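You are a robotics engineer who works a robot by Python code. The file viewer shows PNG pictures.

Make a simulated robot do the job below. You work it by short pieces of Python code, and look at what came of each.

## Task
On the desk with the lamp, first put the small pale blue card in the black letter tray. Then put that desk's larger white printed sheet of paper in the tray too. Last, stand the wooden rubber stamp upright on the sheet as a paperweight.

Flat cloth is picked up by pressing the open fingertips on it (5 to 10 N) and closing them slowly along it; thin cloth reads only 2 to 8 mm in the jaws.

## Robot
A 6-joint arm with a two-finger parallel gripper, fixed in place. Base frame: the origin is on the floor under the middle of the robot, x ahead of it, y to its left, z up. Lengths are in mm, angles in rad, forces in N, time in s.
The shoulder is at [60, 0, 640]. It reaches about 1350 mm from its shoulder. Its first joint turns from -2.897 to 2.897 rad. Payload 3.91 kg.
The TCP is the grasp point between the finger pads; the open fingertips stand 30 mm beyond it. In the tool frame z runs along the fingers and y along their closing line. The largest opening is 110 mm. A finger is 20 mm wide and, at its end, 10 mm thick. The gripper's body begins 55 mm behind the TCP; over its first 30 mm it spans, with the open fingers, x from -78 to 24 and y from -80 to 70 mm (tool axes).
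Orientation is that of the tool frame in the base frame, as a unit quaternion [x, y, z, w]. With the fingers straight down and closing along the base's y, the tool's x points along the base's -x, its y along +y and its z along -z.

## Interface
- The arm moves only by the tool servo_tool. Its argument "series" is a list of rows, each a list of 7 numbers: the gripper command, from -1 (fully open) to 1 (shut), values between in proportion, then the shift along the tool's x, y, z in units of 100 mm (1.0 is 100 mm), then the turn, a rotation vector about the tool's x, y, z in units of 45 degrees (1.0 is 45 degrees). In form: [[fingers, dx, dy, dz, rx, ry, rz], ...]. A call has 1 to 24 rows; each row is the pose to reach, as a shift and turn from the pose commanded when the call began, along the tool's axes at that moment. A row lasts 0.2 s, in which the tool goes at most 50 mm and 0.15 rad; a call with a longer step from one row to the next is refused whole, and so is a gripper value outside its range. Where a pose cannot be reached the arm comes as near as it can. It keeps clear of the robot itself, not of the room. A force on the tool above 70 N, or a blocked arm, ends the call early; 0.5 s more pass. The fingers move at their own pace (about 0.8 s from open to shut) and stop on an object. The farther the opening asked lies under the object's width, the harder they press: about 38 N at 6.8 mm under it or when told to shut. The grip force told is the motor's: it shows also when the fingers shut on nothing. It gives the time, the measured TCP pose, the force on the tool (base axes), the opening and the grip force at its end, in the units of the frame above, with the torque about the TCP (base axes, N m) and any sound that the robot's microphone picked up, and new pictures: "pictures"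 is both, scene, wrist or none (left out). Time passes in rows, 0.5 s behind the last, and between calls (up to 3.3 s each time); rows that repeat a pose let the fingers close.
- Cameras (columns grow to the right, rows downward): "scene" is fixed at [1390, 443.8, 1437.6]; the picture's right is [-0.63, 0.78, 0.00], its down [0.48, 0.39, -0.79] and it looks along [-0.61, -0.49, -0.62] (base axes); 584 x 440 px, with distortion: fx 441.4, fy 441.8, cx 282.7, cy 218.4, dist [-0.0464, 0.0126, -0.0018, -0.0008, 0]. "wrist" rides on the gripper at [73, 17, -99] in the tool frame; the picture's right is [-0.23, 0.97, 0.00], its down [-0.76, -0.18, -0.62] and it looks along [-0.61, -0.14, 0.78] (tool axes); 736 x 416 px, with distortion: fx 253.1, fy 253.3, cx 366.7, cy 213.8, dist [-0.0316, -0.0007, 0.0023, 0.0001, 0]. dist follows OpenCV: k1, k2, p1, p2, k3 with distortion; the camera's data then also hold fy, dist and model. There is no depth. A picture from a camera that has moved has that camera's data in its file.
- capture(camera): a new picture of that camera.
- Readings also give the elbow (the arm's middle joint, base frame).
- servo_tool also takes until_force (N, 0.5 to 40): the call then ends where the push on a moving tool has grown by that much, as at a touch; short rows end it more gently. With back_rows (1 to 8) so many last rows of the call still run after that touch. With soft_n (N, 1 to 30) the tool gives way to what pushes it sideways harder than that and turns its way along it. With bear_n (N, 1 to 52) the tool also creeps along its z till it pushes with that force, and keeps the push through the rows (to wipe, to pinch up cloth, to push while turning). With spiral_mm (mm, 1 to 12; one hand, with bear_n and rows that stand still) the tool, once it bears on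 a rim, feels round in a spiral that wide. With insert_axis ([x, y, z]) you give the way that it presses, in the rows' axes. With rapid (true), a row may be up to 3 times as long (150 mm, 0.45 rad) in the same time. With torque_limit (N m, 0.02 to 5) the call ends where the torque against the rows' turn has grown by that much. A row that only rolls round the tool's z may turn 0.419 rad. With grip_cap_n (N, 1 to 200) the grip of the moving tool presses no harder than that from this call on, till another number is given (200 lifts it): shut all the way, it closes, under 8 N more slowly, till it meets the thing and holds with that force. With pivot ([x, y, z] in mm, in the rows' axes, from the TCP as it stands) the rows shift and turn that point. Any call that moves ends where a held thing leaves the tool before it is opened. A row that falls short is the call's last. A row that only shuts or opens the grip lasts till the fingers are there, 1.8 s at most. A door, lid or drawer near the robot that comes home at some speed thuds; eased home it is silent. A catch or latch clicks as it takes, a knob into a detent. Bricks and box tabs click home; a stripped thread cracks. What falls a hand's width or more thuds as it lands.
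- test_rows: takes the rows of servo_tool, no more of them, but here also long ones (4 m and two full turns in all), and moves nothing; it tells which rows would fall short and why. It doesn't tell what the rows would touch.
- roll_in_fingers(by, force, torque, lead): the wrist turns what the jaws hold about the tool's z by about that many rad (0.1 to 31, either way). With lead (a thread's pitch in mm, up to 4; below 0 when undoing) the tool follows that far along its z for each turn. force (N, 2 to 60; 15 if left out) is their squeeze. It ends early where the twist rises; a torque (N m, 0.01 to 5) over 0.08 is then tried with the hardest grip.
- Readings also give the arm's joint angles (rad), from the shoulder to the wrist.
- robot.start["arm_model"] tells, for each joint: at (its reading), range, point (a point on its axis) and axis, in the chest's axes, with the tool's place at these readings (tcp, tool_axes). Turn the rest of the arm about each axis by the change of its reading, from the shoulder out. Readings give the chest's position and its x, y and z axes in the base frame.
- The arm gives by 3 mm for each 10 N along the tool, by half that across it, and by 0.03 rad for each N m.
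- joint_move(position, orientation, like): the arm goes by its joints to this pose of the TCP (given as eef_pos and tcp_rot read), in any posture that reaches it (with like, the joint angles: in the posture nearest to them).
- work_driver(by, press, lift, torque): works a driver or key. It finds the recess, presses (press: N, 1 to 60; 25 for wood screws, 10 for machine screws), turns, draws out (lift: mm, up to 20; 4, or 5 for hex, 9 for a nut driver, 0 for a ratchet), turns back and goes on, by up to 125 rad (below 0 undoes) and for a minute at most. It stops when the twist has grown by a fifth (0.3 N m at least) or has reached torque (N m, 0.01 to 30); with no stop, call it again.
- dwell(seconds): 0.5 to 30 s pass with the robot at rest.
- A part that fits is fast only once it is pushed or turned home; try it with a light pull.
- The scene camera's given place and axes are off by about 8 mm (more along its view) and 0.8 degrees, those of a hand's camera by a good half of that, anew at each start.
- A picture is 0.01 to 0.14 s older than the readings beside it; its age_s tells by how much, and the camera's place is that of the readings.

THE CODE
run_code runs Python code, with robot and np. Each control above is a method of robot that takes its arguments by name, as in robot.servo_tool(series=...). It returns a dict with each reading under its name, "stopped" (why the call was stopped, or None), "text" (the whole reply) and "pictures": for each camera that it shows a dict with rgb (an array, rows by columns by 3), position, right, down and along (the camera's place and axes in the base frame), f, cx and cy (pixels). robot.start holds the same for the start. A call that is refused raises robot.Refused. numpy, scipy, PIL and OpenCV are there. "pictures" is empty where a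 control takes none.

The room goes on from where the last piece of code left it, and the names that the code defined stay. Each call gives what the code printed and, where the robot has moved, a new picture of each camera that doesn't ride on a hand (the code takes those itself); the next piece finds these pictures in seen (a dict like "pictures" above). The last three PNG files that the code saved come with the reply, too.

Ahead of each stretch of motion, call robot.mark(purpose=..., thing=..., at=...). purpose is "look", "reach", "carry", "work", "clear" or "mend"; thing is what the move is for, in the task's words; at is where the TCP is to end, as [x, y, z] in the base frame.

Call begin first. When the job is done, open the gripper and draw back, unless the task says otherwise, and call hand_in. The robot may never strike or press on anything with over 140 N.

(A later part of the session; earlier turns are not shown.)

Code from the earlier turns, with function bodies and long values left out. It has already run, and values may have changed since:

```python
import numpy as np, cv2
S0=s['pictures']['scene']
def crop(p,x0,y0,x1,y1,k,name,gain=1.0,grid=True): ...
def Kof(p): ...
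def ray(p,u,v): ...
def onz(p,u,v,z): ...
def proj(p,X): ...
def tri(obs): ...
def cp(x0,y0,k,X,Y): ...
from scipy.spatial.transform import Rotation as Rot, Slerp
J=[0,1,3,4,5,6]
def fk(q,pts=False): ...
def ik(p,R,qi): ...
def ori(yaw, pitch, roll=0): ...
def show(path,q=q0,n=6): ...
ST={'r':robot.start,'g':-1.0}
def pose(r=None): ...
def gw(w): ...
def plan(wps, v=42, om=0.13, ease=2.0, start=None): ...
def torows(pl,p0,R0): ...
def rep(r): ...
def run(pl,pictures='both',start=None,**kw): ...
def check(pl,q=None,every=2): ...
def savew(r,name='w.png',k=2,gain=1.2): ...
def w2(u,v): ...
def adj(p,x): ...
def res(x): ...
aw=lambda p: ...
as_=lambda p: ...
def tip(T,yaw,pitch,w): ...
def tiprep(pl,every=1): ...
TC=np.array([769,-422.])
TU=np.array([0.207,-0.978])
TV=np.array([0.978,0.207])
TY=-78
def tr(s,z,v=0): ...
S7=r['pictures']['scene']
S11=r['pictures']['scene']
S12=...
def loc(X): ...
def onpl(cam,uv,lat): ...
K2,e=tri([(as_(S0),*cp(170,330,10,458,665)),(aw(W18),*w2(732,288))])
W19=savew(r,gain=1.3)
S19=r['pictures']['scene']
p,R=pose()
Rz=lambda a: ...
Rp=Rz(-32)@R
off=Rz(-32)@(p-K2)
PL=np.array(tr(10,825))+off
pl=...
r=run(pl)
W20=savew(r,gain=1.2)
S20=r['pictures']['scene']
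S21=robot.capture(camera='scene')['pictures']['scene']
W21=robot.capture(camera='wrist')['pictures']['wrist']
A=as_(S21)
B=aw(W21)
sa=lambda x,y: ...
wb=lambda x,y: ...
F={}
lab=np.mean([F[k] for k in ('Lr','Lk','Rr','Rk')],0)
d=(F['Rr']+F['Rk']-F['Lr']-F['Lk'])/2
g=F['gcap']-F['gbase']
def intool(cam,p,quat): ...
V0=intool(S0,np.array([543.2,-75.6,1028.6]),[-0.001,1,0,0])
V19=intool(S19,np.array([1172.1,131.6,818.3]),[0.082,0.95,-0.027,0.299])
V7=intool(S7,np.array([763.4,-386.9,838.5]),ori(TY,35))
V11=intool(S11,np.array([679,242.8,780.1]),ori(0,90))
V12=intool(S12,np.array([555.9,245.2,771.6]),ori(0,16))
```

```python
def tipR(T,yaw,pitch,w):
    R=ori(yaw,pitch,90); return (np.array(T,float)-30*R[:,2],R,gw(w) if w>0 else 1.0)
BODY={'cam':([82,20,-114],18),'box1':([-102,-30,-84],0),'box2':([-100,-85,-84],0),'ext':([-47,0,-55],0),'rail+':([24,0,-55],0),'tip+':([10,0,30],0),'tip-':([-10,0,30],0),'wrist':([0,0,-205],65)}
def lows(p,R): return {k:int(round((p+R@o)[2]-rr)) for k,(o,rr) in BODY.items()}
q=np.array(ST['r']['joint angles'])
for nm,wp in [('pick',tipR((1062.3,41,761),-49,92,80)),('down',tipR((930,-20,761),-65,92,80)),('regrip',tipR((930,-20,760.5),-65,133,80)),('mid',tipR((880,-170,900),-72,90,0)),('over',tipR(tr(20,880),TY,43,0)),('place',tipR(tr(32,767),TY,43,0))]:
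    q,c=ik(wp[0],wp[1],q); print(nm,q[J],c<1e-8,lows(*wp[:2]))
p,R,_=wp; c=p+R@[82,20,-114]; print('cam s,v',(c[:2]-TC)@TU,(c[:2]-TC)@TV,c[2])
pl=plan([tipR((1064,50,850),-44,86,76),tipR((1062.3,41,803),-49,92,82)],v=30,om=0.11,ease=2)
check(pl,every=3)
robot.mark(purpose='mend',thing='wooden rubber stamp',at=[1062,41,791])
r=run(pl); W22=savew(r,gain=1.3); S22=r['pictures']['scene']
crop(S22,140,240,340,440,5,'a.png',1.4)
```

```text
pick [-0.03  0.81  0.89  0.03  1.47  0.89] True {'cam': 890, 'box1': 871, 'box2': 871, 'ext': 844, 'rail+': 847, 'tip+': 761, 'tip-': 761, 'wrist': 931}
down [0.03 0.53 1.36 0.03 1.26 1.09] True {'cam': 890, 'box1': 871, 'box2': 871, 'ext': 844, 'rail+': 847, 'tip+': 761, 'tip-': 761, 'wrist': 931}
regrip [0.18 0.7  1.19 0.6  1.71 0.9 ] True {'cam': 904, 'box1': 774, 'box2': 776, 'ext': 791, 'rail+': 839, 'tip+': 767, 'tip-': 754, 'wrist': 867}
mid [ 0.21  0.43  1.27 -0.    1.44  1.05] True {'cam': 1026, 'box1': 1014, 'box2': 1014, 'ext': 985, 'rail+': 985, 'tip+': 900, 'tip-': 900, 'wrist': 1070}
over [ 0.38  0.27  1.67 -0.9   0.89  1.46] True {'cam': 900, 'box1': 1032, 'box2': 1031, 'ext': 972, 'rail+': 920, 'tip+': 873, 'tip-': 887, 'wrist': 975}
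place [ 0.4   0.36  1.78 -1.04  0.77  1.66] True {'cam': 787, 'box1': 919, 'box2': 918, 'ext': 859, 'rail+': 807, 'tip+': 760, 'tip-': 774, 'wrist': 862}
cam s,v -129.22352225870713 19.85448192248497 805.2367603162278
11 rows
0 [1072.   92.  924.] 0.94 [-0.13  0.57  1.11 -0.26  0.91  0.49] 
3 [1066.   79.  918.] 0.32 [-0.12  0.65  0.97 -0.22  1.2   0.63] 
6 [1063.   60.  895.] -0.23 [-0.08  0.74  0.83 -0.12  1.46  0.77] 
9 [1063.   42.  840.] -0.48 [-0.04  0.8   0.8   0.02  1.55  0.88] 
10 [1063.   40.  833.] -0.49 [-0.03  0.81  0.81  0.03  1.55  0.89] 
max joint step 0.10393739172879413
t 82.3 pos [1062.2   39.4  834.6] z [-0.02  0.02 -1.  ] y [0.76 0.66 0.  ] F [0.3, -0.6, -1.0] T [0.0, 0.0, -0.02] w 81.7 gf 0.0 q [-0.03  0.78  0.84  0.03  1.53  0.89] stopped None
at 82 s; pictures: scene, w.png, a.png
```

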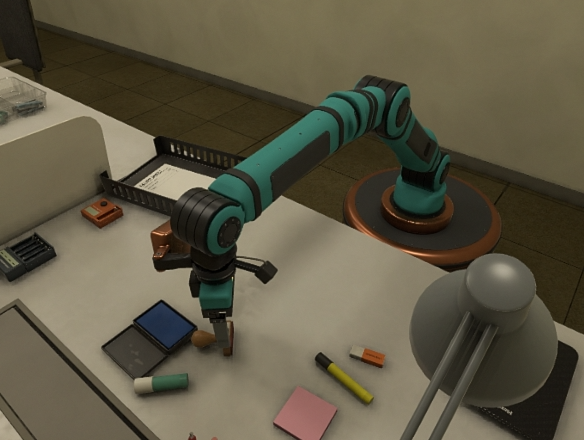

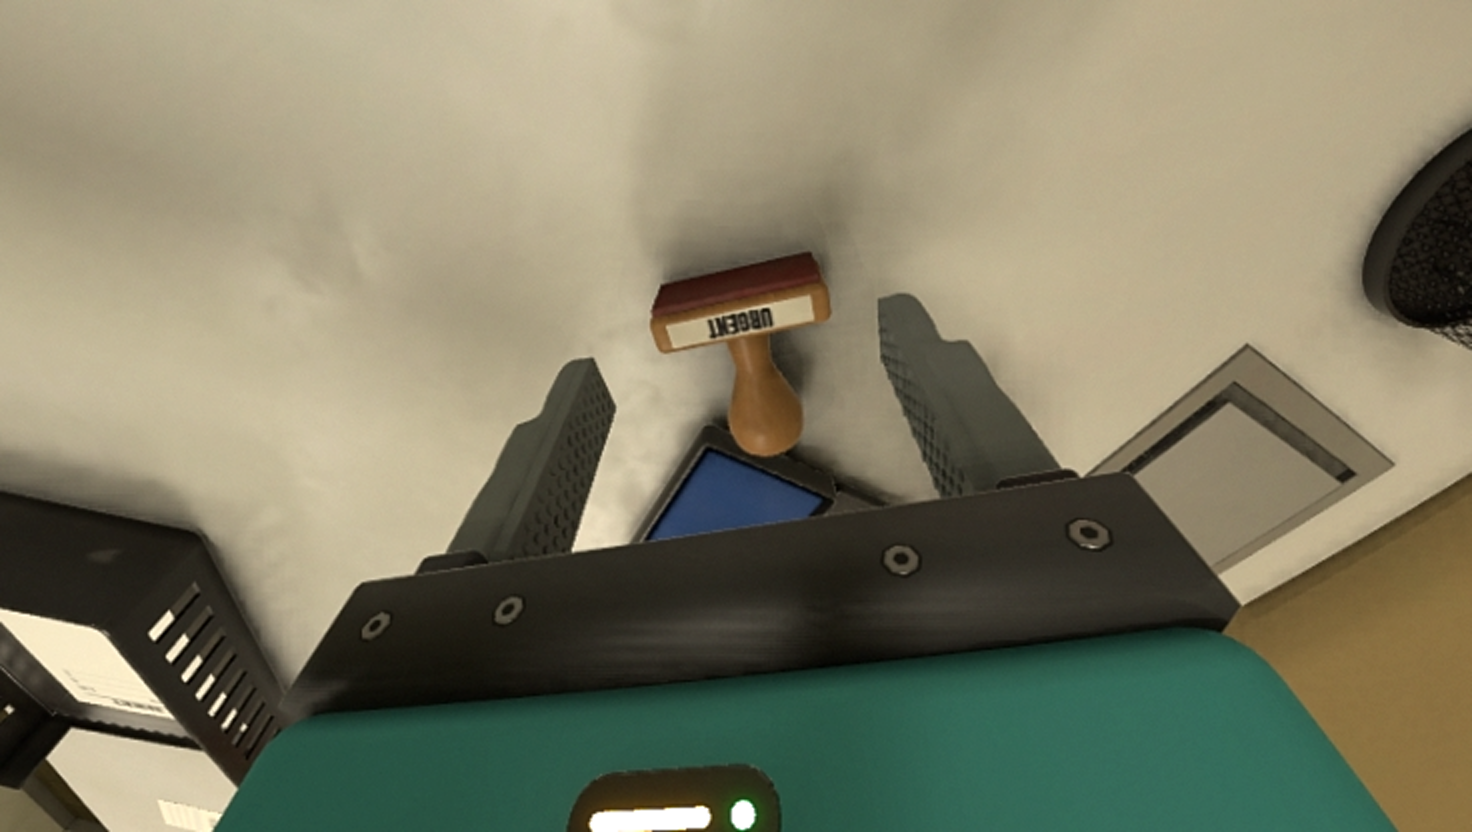

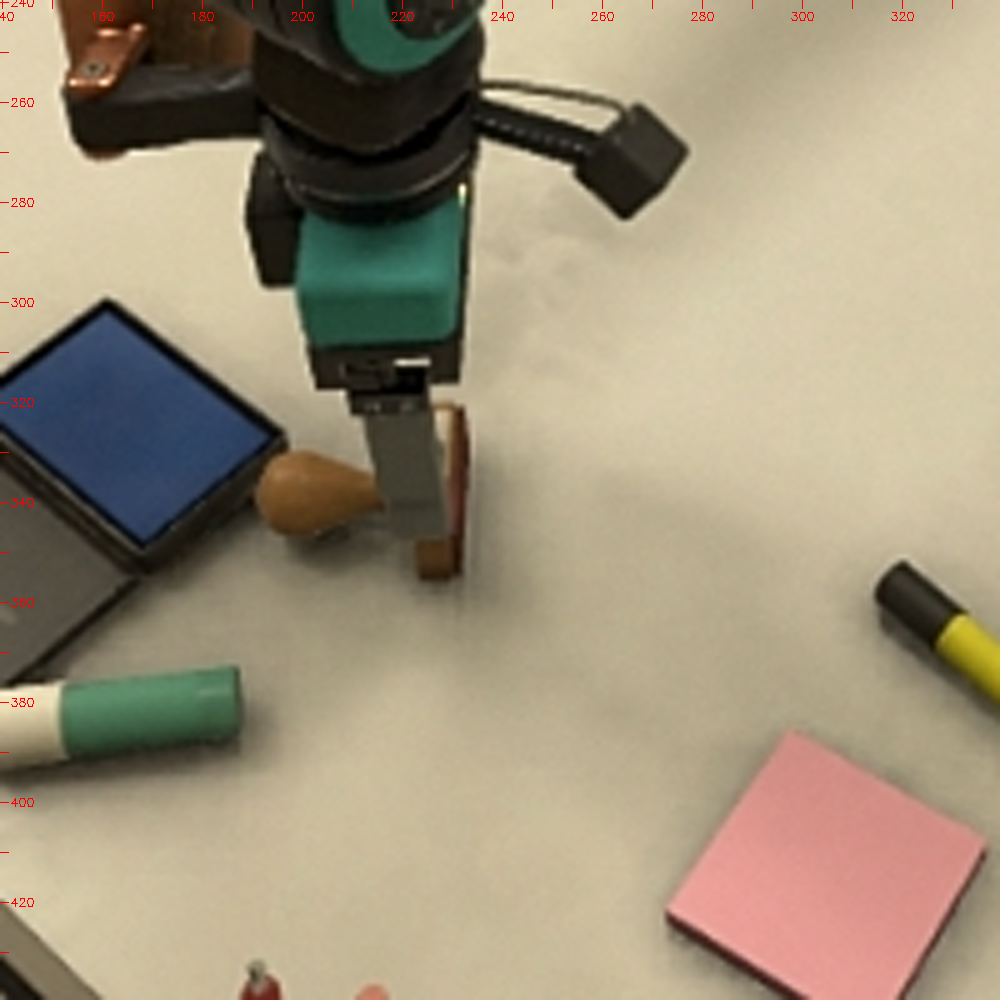

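```python
L=[onz(aw(W22),*w2(*q),781) for q in ((665,324),(671,346),(812,294),(814,320))]
lab2=np.mean(L,0); d=(L[2]+L[3]-L[0]-L[1]); print(lab2,np.degrees(np.arctan2(d[1],d[0])))
print('knob',tri([(aw(W22),*w2(766,419)),sa(877,428),wb(701,480)]))
print('rubber low',[onz(aw(W22),*w2(*q),753) for q in ((661,285),(811,252))])
BC=(lab2+lab)/2; print(BC)
T=(BC[0],BC[1],757)
pl=plan([tipR(T,-49,92,80)],v=14,ease=2)
pl+=[tipR(T,-49,92,w) for w in (72,64,56,0,0)]
r=run(pl,grip_cap_n=200); W23=savew(r,gain=1.3); S23=r['pictures']['scene']
crop(S23,160,260,300,400,7,'a.png',1.4); print(r['text'])
```

```text
[1062.33   40.94  781.  ] 40.125807766465556
knob (array([1096.03,    2.09,  767.74]), [0.1, 0.9, 1.0])
rubber low [array([1035.14,   28.63,  753.  ]), array([1078.5 ,   66.18,  753.  ])]
[1062.35   40.89  781.27]
t 85.5 pos [1064.1   41.8  785.5] z [-0.02  0.03 -1.  ] y [ 0.75  0.66 -0.  ] F [0.1, -0.5, -0.5] T [0.04, 0.0, 0.0] w 60.8 gf 37.9 q [-0.04  0.79  0.91  0.03  1.46  0.89] stopped None
time: 85.5
eef_pos: [1064.1, 41.8, 785.5]
tcp_rot: [0.414, 0.91, 0.007, -0.016]
force: [0.1, -0.5, -0.5]
mean force: [0.19, -0.17, 0.43]
torque: [0.04, 0.0, 0.0]
width: 60.8
gripper_force: 37.9
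joint angles: [-0.037, 0.791, 0.0, 0.913, 0.026, 1.456, 0.887]
elbow: [510.6, 18.3, 1024.8]
joints allow a turn about the tool's z of: [2.094, -3.84]
chest position: [64.9, 0.2, 638.9]
chest axes: [[1.0, 0.0, -0.0063], [0.0, 1.0, -0.0002], [0.0063, 0.0002, 1.0]]
at 86 s; pictures: scene, w.png, a.png
```

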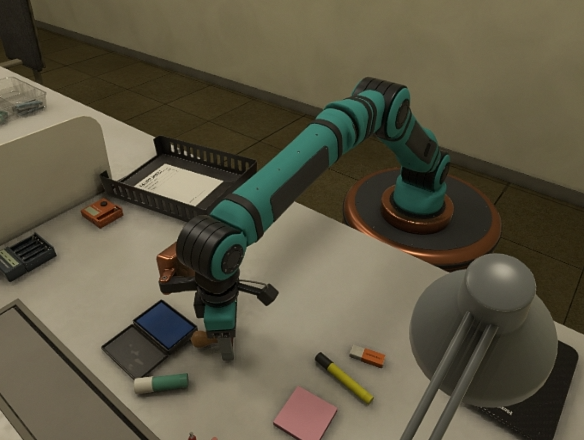

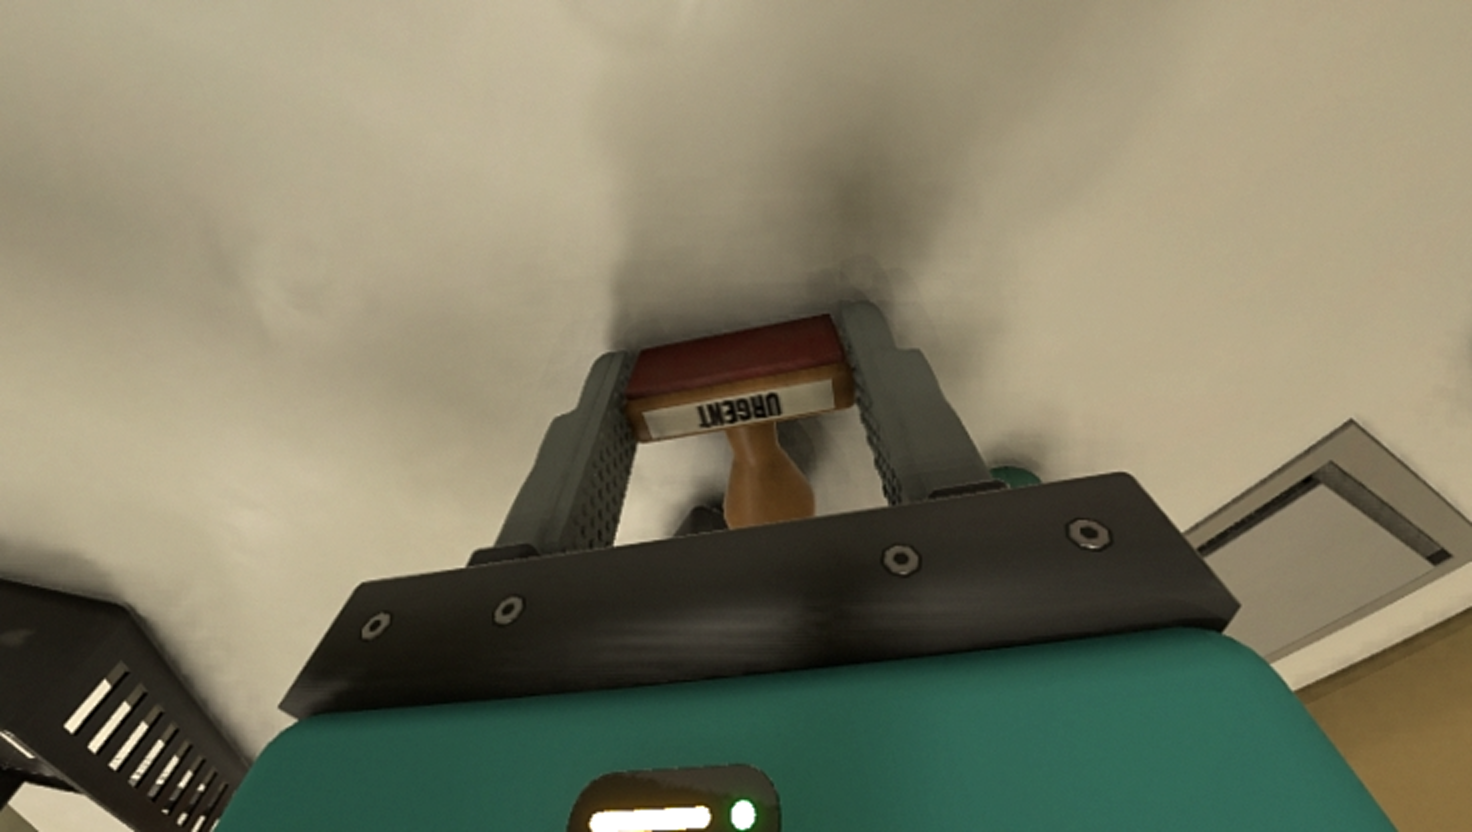

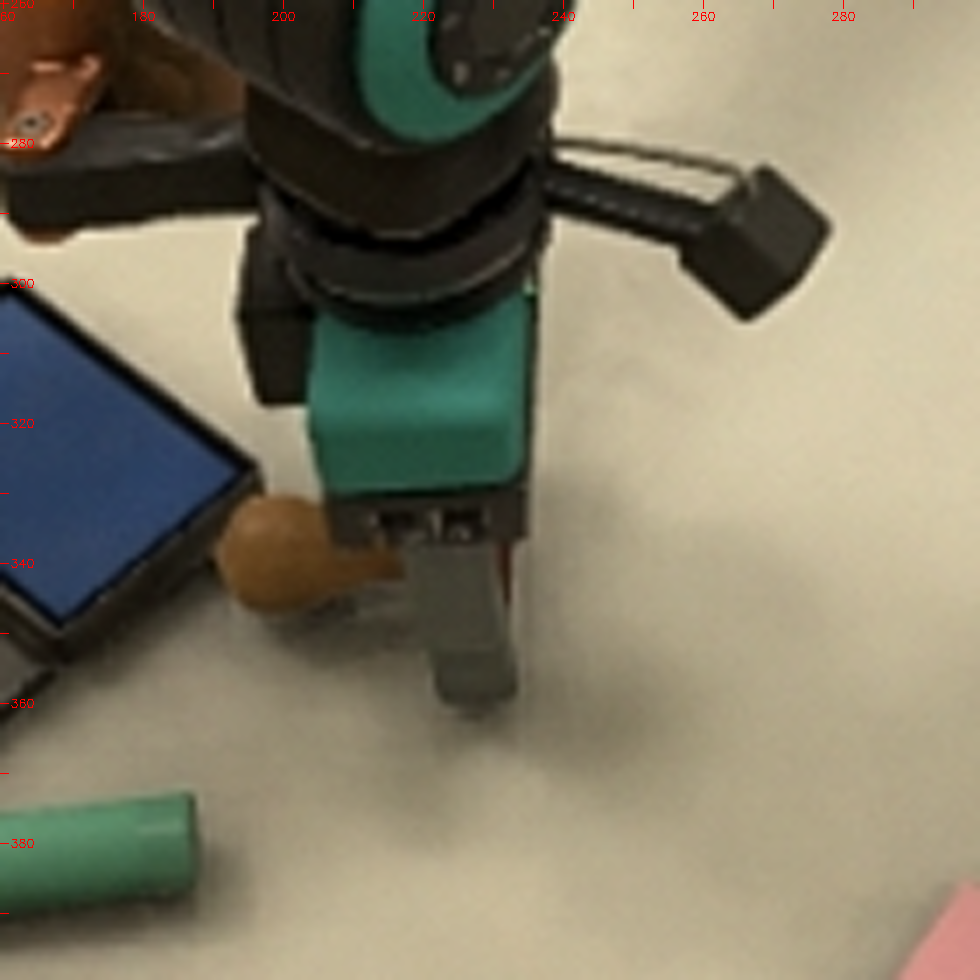

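```python
p,R=pose(); T0=p+30*R[:,2]; print(T0)
YS=-68; Rn=Rz(YS+49)@R
def atT(T,R,g): return (np.array(T,float)-30*R[:,2],R,g)
pl=plan([atT(T0+[-8,3,18],R,1),atT((990,35,T0[2]+26),Rz(-9)@R,1),atT((925,20,T0[2]+14),Rn,1),atT((920,20,T0[2]+4),Rn,1)],v=22,om=0.08,ease=2.5)
robot.mark(purpose='mend',thing='wooden rubber stamp',at=[920,20,786])
r=run(pl,pictures='wrist'); W24=savew(r,'w1.png',gain=1.3)
if not r['stopped']:
    p,R=pl[-1][0],pl[-1][1]
    pl=[(p+np.array([0,0,-1.5*(i+1)]),R,1.0) for i in range(7)]
    r=run(pl,start=(p,R),until_force=2.5); W25=savew(r,gain=1.3)
```

```text
[1063.4    42.58  755.52]
t 88.2 pos [918.6  19.6 790.9] z [-0.01  0.03 -1.  ] y [0.93 0.37 0.  ] F [0.0, -0.5, -0.2] T [-0.02, 0.0, 0.01] w 60.8 gf 37.8 q [-0.01  0.5   1.41  0.04  1.24  1.19] stopped None
t 89.7 pos [918.6  18.9 786.4] z [-0.01  0.03 -1.  ] y [0.93 0.37 0.  ] F [1.4, 0.1, -0.6] T [-0.02, 0.0, 0.03] w 60.8 gf 38.2 q [-0.01  0.5   1.41  0.04  1.23  1.19] stopped stopped in row 5: the force on the tool changed by as much as was asked; the commanded pose now lies on the row's line, as far along as the tool got
time: 89.7
eef_pos: [918.6, 18.9, 786.4]
tcp_rot: [0.561, 0.828, 0.011, -0.014]
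force: [1.4, 0.1, -0.6]
torque: [-0.02, 0.0, 0.03]
width: 60.8
gripper_force: 38.2
joint angles: [-0.014, 0.503, 0.0, 1.412, 0.037, 1.234, 1.192]
elbow: [386.4, 5.8, 1136.6]
joints allow a turn about the tool's z of: [1.745, -4.189]
chest position: [64.3, 0.1, 639.0]
chest axes: [[1.0, 0.0, -0.0053], [0.0, 1.0, -0.0001], [0.0053, 0.0001, 1.0]]
stopped in row 5: the force on the tool changed by as much as was asked; the commanded pose now lies on the row's line, as far along as the tool got
at 90 s; pictures: scene, w1.png, w.png
```

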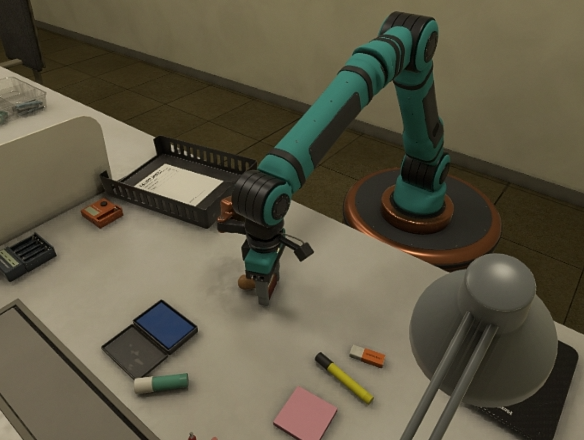

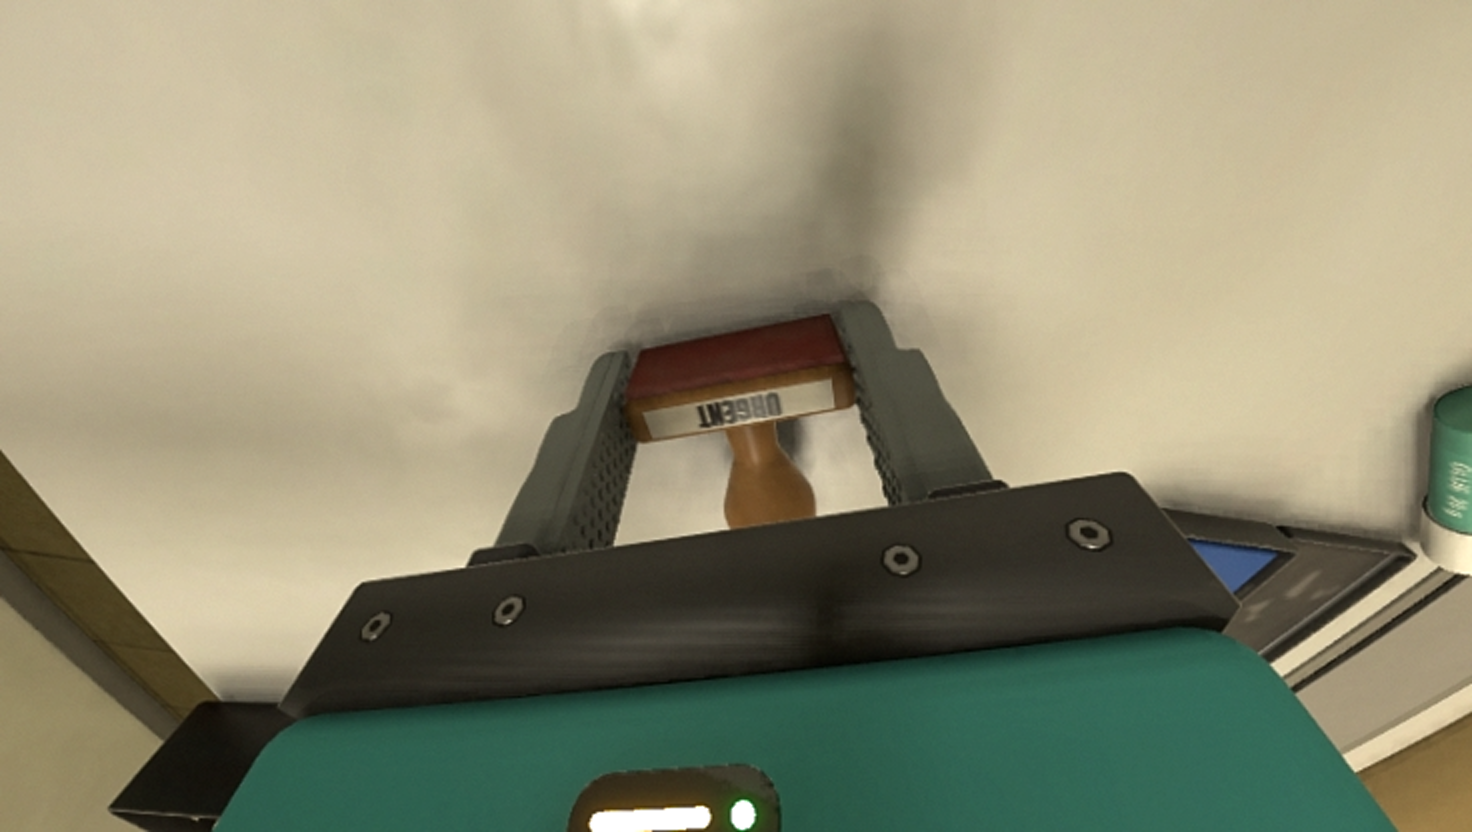

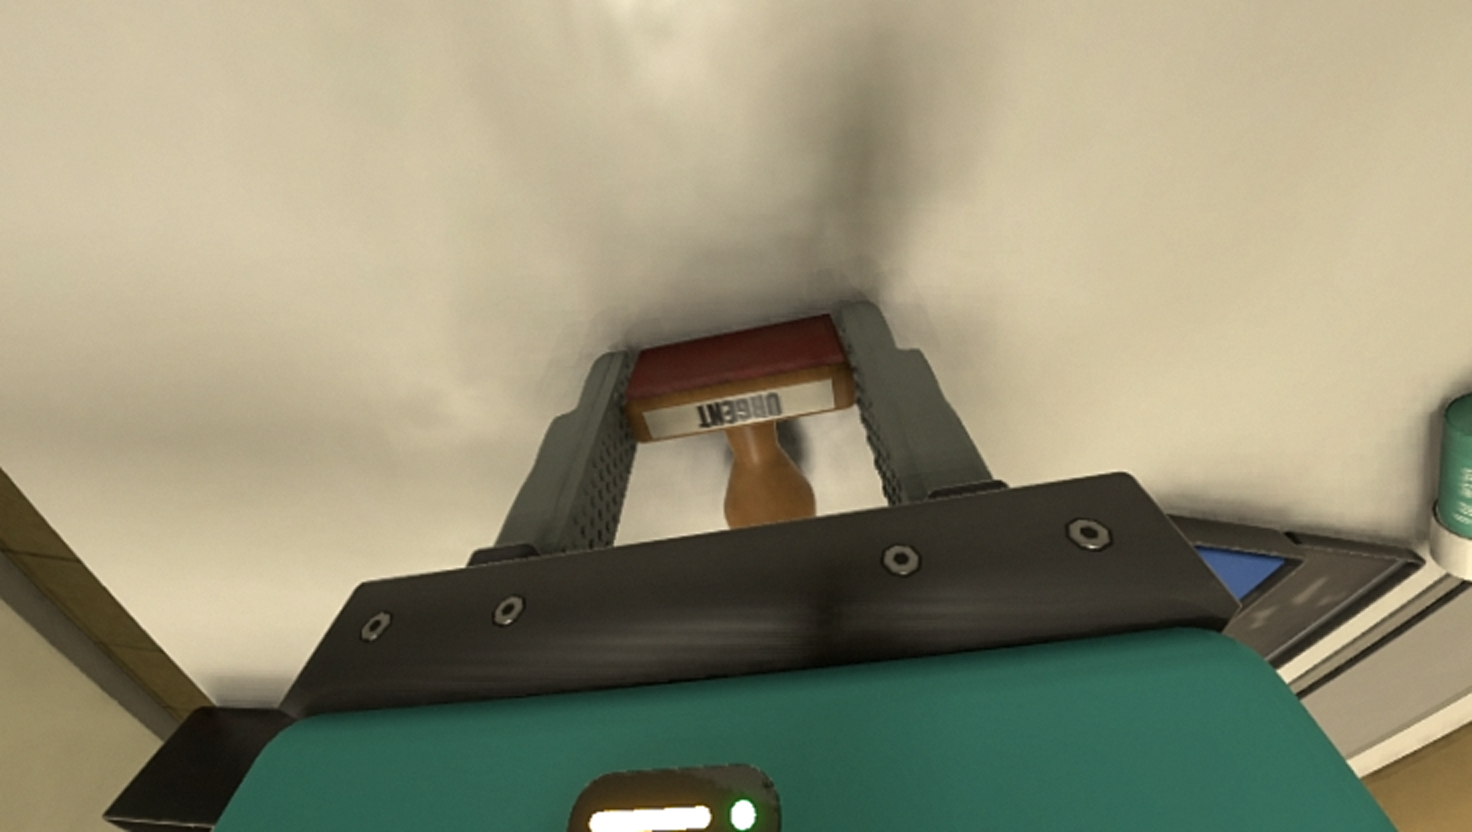

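```python
p,R=pose(); T1=p+30*R[:,2]; hS=np.array([np.cos(np.radians(YS)),np.sin(np.radians(YS)),0]); print(T1)
T2=T1+1.6*hS; T2[2]=761.5
pl=[(p,R,gw(68)),(p,R,gw(77))]; ST['g']=gw(77)
pl+=plan([tipR(T2+[0,0,1.5],YS,104,77),tipR(T2,YS,133,77)],v=20,om=0.09,ease=2)
check(pl,every=4); print([lows(a,b)['tip-'] for a,b,c in pl],lows(*pl[-1][:2]))
r=run(pl); W26=savew(r,gain=1.3); S26=r['pictures']['scene']
crop(S26,170,190,320,330,7,'a.png',1.4)
```

```text
[918.27  19.92 756.42]
12 rows
0 [919.  19. 786.] -0.24 [-0.01  0.51  1.41  0.04  1.23  1.19] 
4 [921.  13. 792.] -0.4 [0.03 0.54 1.36 0.2  1.34 1.1 ] 
8 [925.   3. 790.] -0.4 [0.11 0.62 1.29 0.5  1.54 0.98] 
11 [927.  -1. 783.] -0.4 [0.14 0.66 1.27 0.63 1.64 0.95] 
max joint step 0.08065731091728413
[756, 756, 757, 759, 760, 760, 760, 760, 759, 757, 755, 755] {'cam': 905, 'box1': 775, 'box2': 777, 'ext': 792, 'rail+': 840, 'tip+': 768, 'tip-': 755, 'wrist': 868}
t 93.0 pos [928.4  -1.6 782.2] z [-0.27  0.63 -0.73] y [ 0.93  0.38 -0.01] F [-0.6, 0.0, -0.5] T [0.0, -0.01, -0.01] w 76.7 gf 0.0 q [0.14 0.65 1.27 0.63 1.64 0.95] stopped None
at 93 s; pictures: scene, w.png, a.png
```

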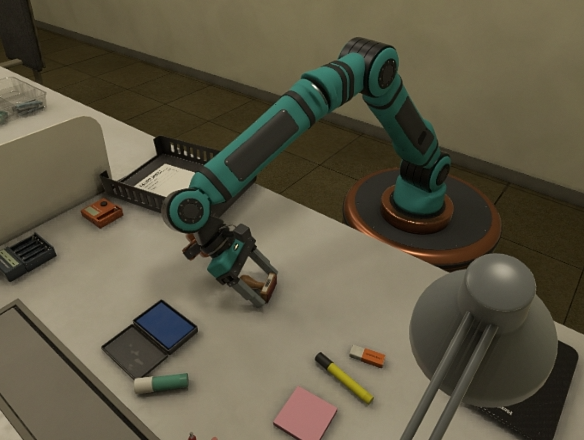

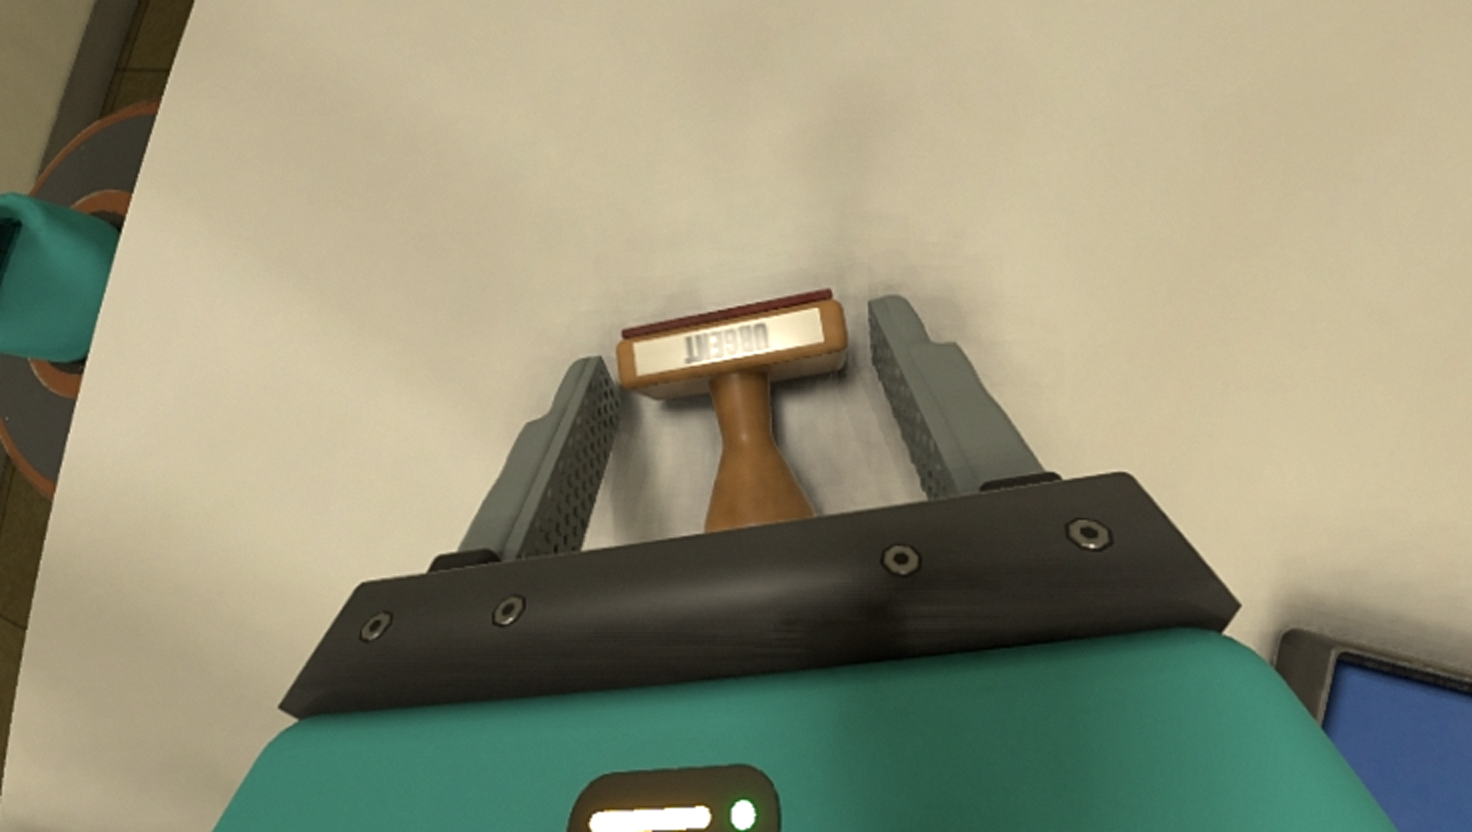

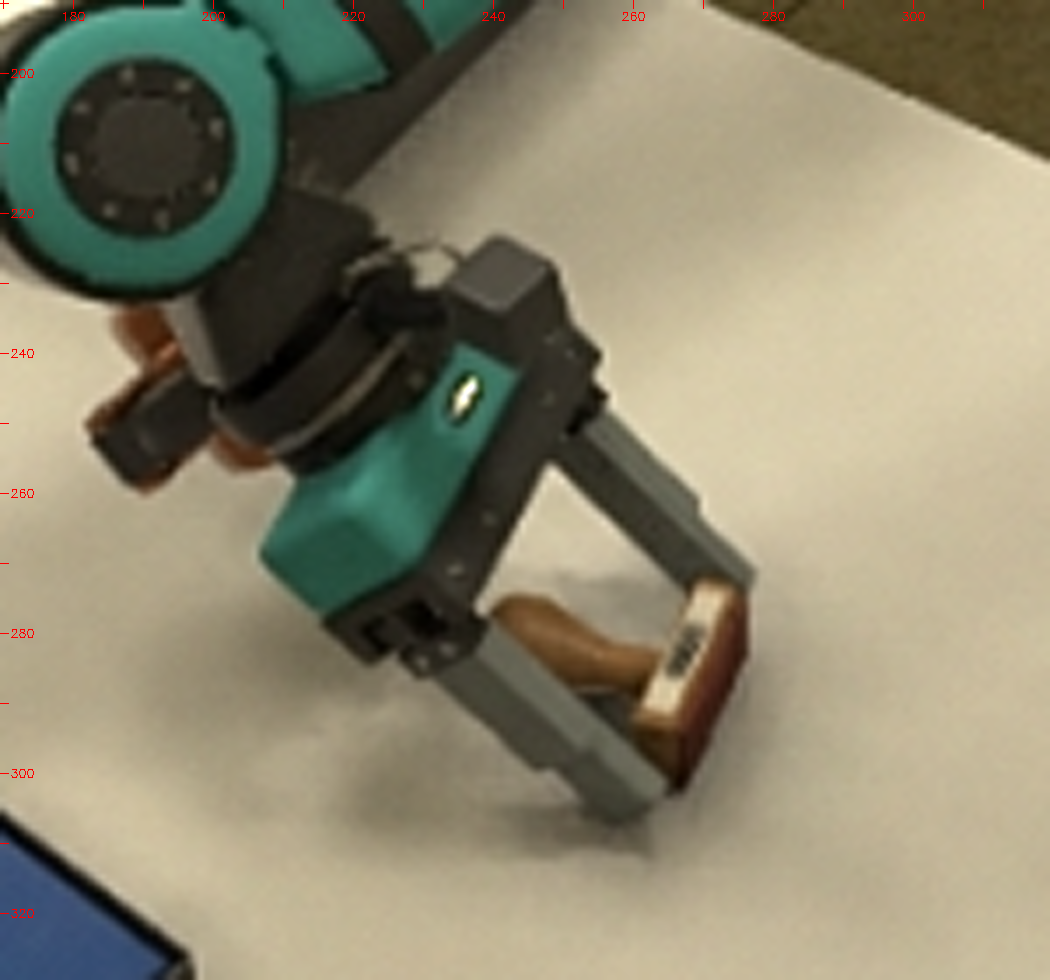

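```python
p,R=pose(); T=p+30*R[:,2]
def hh(X): return np.round([(X-T)@hS,(X-T)@R[:,1],X[2]],1)
print('label',[hh(onz(aw(W26),*w2(*q),781)) for q in ((633,342),(637,376),(818,307),(824,340))])
print('rubber',[hh(onz(aw(W26),*w2(*q),779.5)) for q in ((622,331),(831,289))])
print('tip corners',hh(p+R@[10,0,30]),hh(p+R@[-10,0,30]))
pl=[(p,R,g) for g in (gw(69),gw(62),1.0,1.0)]
r=run(pl); W27=savew(r,gain=1.3); PG,RG=pose(); print(r['text'])
```

```text
label [array([ -5.2, -25.8, 781. ]), array([  4.1, -26. , 781. ]), array([ -4.3,  23.2, 781. ]), array([  4.3,  23.1, 781. ])]
rubber [array([ -9.2, -28.9, 779.5]), array([ -8.7,  27.3, 779.5])]
tip corners [ -7.3   0.  767.2] [  7.3   0.  753.5]
t 94.2 pos [927.8  -1.1 782.5] z [-0.26  0.63 -0.73] y [ 0.92  0.38 -0.  ] F [-0.3, 0.0, 1.0] T [-0.04, -0.01, -0.02] w 60.8 gf 37.6 q [0.14 0.65 1.27 0.63 1.64 0.94] stopped None
time: 94.2
eef_pos: [927.8, -1.1, 782.5]
tcp_rot: [0.518, 0.773, 0.204, -0.306]
force: [-0.3, 0.0, 1.0]
mean force: [-0.2, 0.05, 0.45]
torque: [-0.04, -0.01, -0.02]
width: 60.8
gripper_force: 37.6
joint angles: [0.141, 0.649, 0.0, 1.274, 0.632, 1.639, 0.944]
elbow: [452.0, -54.8, 1083.8]
joints allow a turn about the tool's z of: [1.92, -3.84]
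chest position: [62.9, 0.3, 638.2]
chest axes: [[1.0, 0.0, -0.0056], [0.0, 1.0, 0.0006], [0.0056, -0.0006, 1.0]]
at 94 s; pictures: scene, w.png
```

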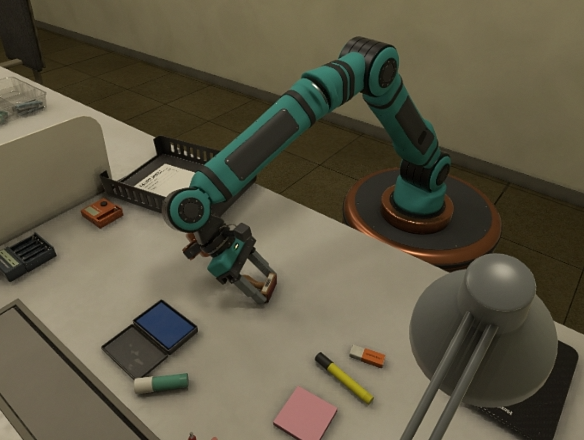

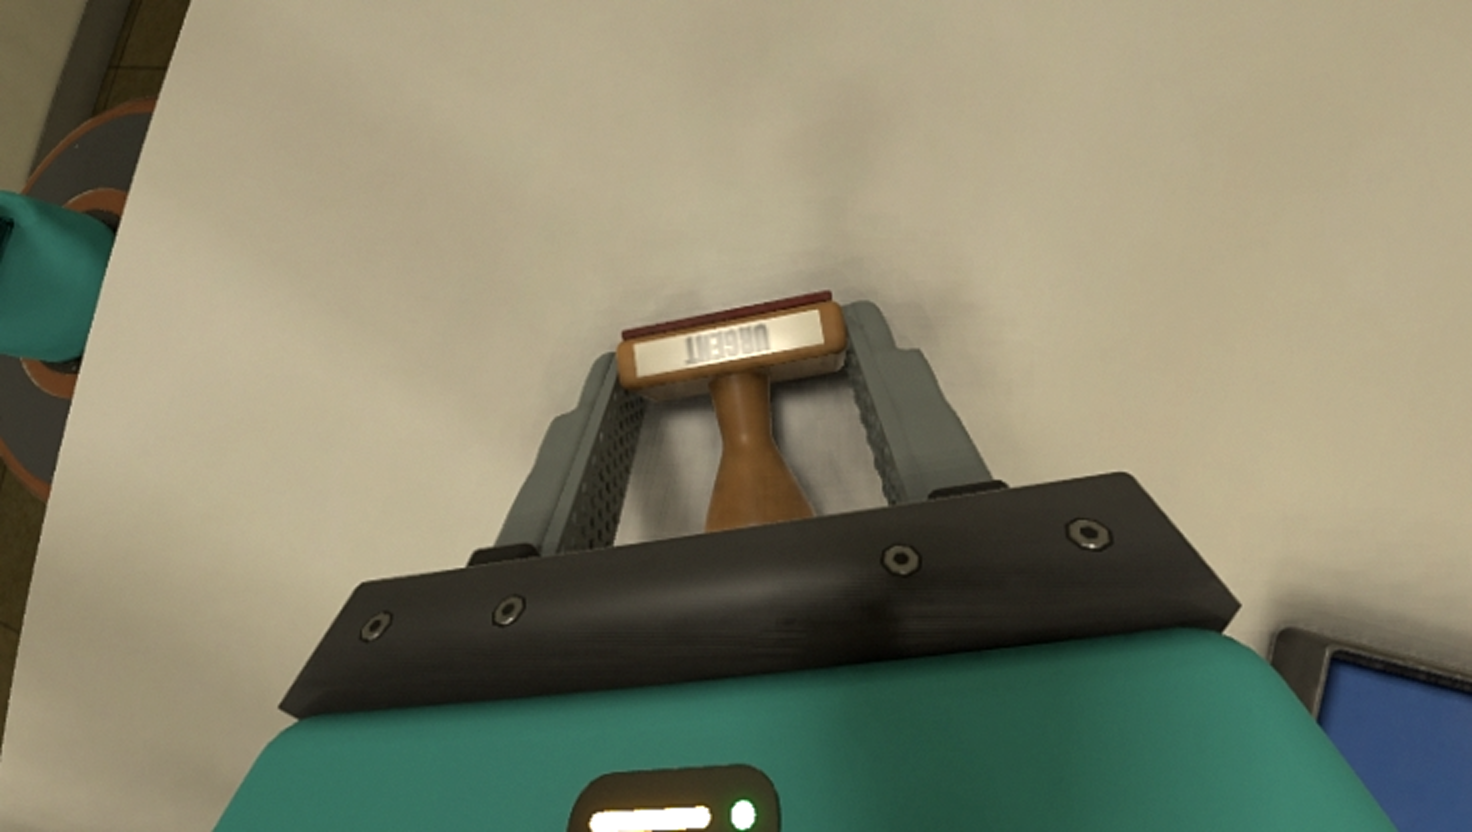

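```python
p,R=pose(); T=p+30*R[:,2]
yS=R[:,1].copy(); yS[2]=0; yS/=np.linalg.norm(yS); azS=np.degrees(np.arctan2(yS[1],yS[0]))-90
def Rst(az,turn): return Rz(az-azS)@Rot.from_rotvec(-np.radians(turn)*yS).as_matrix()@R
print(Rst(TY,90)[:,2],Rst(TY,90)@R.T@hS)
pl=plan([atT(T+[-3,-2,35],Rst(azS,6),1),atT((865,-110,862),Rst(-72,46),1),atT((800,-300,866),Rst(-76,80),1),atT(tr(28,842),Rst(TY,90),1),atT(tr(38,779),Rst(TY,90),1)],v=30,om=0.11,ease=2.5)
check(pl,every=4)
for a,b,c in pl[8:]:
    cc=a+b@[82,20,-114]; tt=a+30*b[:,2]; print('tip',np.round([(tt[:2]-TC)@TU,(tt[:2]-TC)@TV,tt[2]]),'cam',np.round([(cc[:2]-TC)@TU,(cc[:2]-TC)@TV,cc[2]-18]))
```

```text
[ 0.15 -0.71 -0.68] [-0.01 -0.    1.  ]
24 rows
0 [927.  -1. 788.] 1.0 [0.14 0.66 1.26 0.62 1.64 0.95] 
4 [905. -26. 862.] 1.0 [0.11 0.52 1.28 0.33 1.53 1.05] 
8 [ 864. -109.  892.] 1.0 [ 0.12  0.38  1.41 -0.05  1.33  1.15] 
12 [ 818. -213.  891.] 1.0 [ 0.17  0.28  1.6  -0.48  1.1   1.32] 
16 [ 786. -327.  887.] 1.0 [ 0.28  0.26  1.69 -0.77  0.96  1.45] 
20 [ 770. -432.  851.] 1.0 [ 0.4   0.31  1.71 -0.95  0.83  1.53] 
23 [ 772. -438.  800.] 1.0 [ 0.4   0.35  1.76 -1.01  0.78  1.62] 
max joint step 0.10906693583842358
tip [-285.  158.  862.] cam [-376.  169.  983.]
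tip [-261.  143.  862.] cam [-366.  153.  973.]
tip [-235.  126.  863.] cam [-353.  136.  962.]
tip [-208.  109.  864.] cam [-338.  120.  950.]
tip [-181.   92.  864.] cam [-319.  104.  938.]
tip [-153.   76.  865.] cam [-299.   89.  927.]
tip [-126.   62.  866.] cam [-277.   76.  918.]
tip [-98.  49. 866.] cam [-252.   64.  910.]
tip [-70.  37. 865.] cam [-226.   53.  902.]
tip [-41.  25. 862.] cam [-200.   43.  894.]
tip [-14.  15. 858.] cam [-173.   33.  885.]
tip [ 14.   4. 851.] cam [-147.   24.  873.]
tip [ 32.  -1. 831.] cam [-129.   19.  851.]
tip [ 37.  -1. 803.] cam [-124.   19.  823.]
tip [ 38.  -0. 785.] cam [-123.   20.  806.]
tip [ 38.  -0. 779.] cam [-123.   20.  800.]
at 94 s; pictures: none, as the robot has not moved
```

```python
robot.mark(purpose='carry',thing='wooden rubber stamp',at=[772,-438,787])
r=run(pl); W28=savew(r,gain=1.2); S28=r['pictures']['scene']
crop(S28,85,70,285,240,6,'a.png',1.5)
```

```text
t 100.1 pos [ 770.  -437.3  801.6] z [ 0.15 -0.71 -0.69] y [0.98 0.2  0.  ] F [0.6, -0.2, 0.5] T [0.03, 0.01, 0.01] w 60.8 gf 38.2 q [ 0.41  0.34  1.76 -1.    0.79  1.62] stopped None
at 100 s; pictures: scene, w.png, a.png
```

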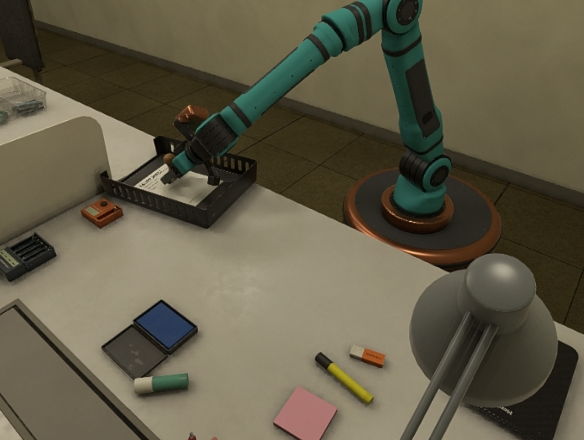

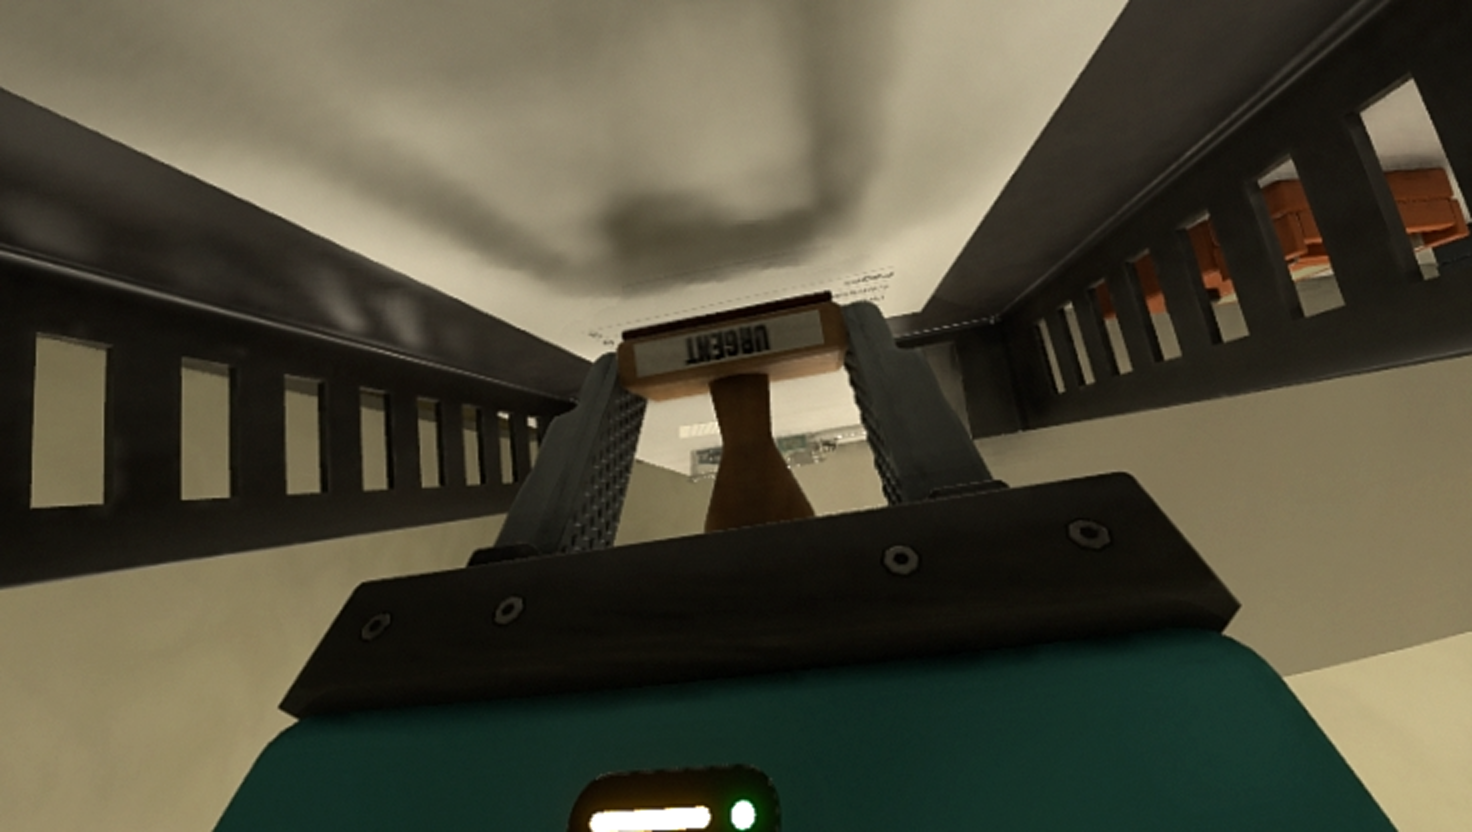

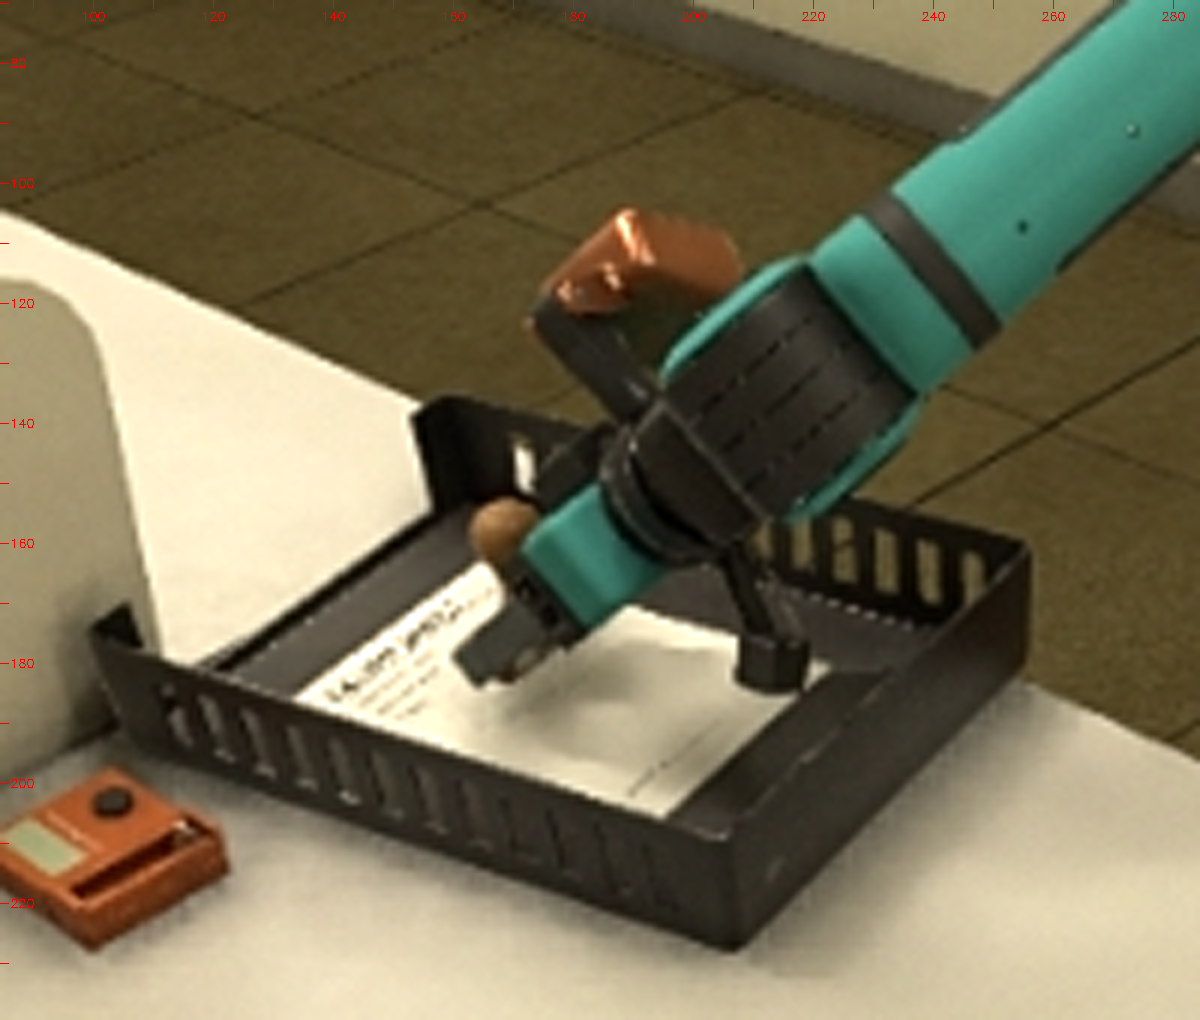

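```python
p,R=pose()
dz=np.cumsum([3,3,2.5]+[1.6]*9)
pl=[(p+np.array([0,0,-d]),R,1.0) for d in dz]
r=run(pl,until_force=2.5); W29=savew(r,gain=1.3); p,R=pose(); print(p+30*R[:,2])
crop(r['pictures']['scene'],85,70,285,240,6,'a.png',1.5)
```

```text
t 102.7 pos [ 772.2 -437.6  784.6] z [ 0.15 -0.71 -0.69] y [ 0.98  0.2  -0.  ] F [0.2, -0.3, 0.5] T [-0.02, 0.05, -0.01] w 60.8 gf 37.7 q [ 0.41  0.35  1.77 -1.03  0.77  1.65] stopped stopped in row 11: the force on the tool changed by as much as was asked; the commanded pose now lies on the row's line, as far along as the tool got
time: 102.7
eef_pos: [772.2, -437.6, 784.6]
tcp_rot: [0.58, 0.712, -0.251, 0.307]
force: [0.2, -0.3, 0.5]
torque: [-0.02, 0.05, -0.01]
width: 60.8
gripper_force: 37.7
joint angles: [0.405, 0.354, 0.0, 1.775, -1.026, 0.771, 1.648]
elbow: [287.2, -99.0, 1180.1]
joints allow a turn about the tool's z of: [1.222, -4.538]
chest position: [62.2, -1.5, 639.3]
chest axes: [[1.0, 0.0, -0.0042], [0.0, 1.0, 0.0015], [0.0042, -0.0015, 1.0]]
stopped in row 11: the force on the tool changed by as much as was asked; the commanded pose now lies on the row's line, as far along as the tool got
[ 776.58 -458.99  764.03]
at 103 s; pictures: scene, w.png, a.png
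```

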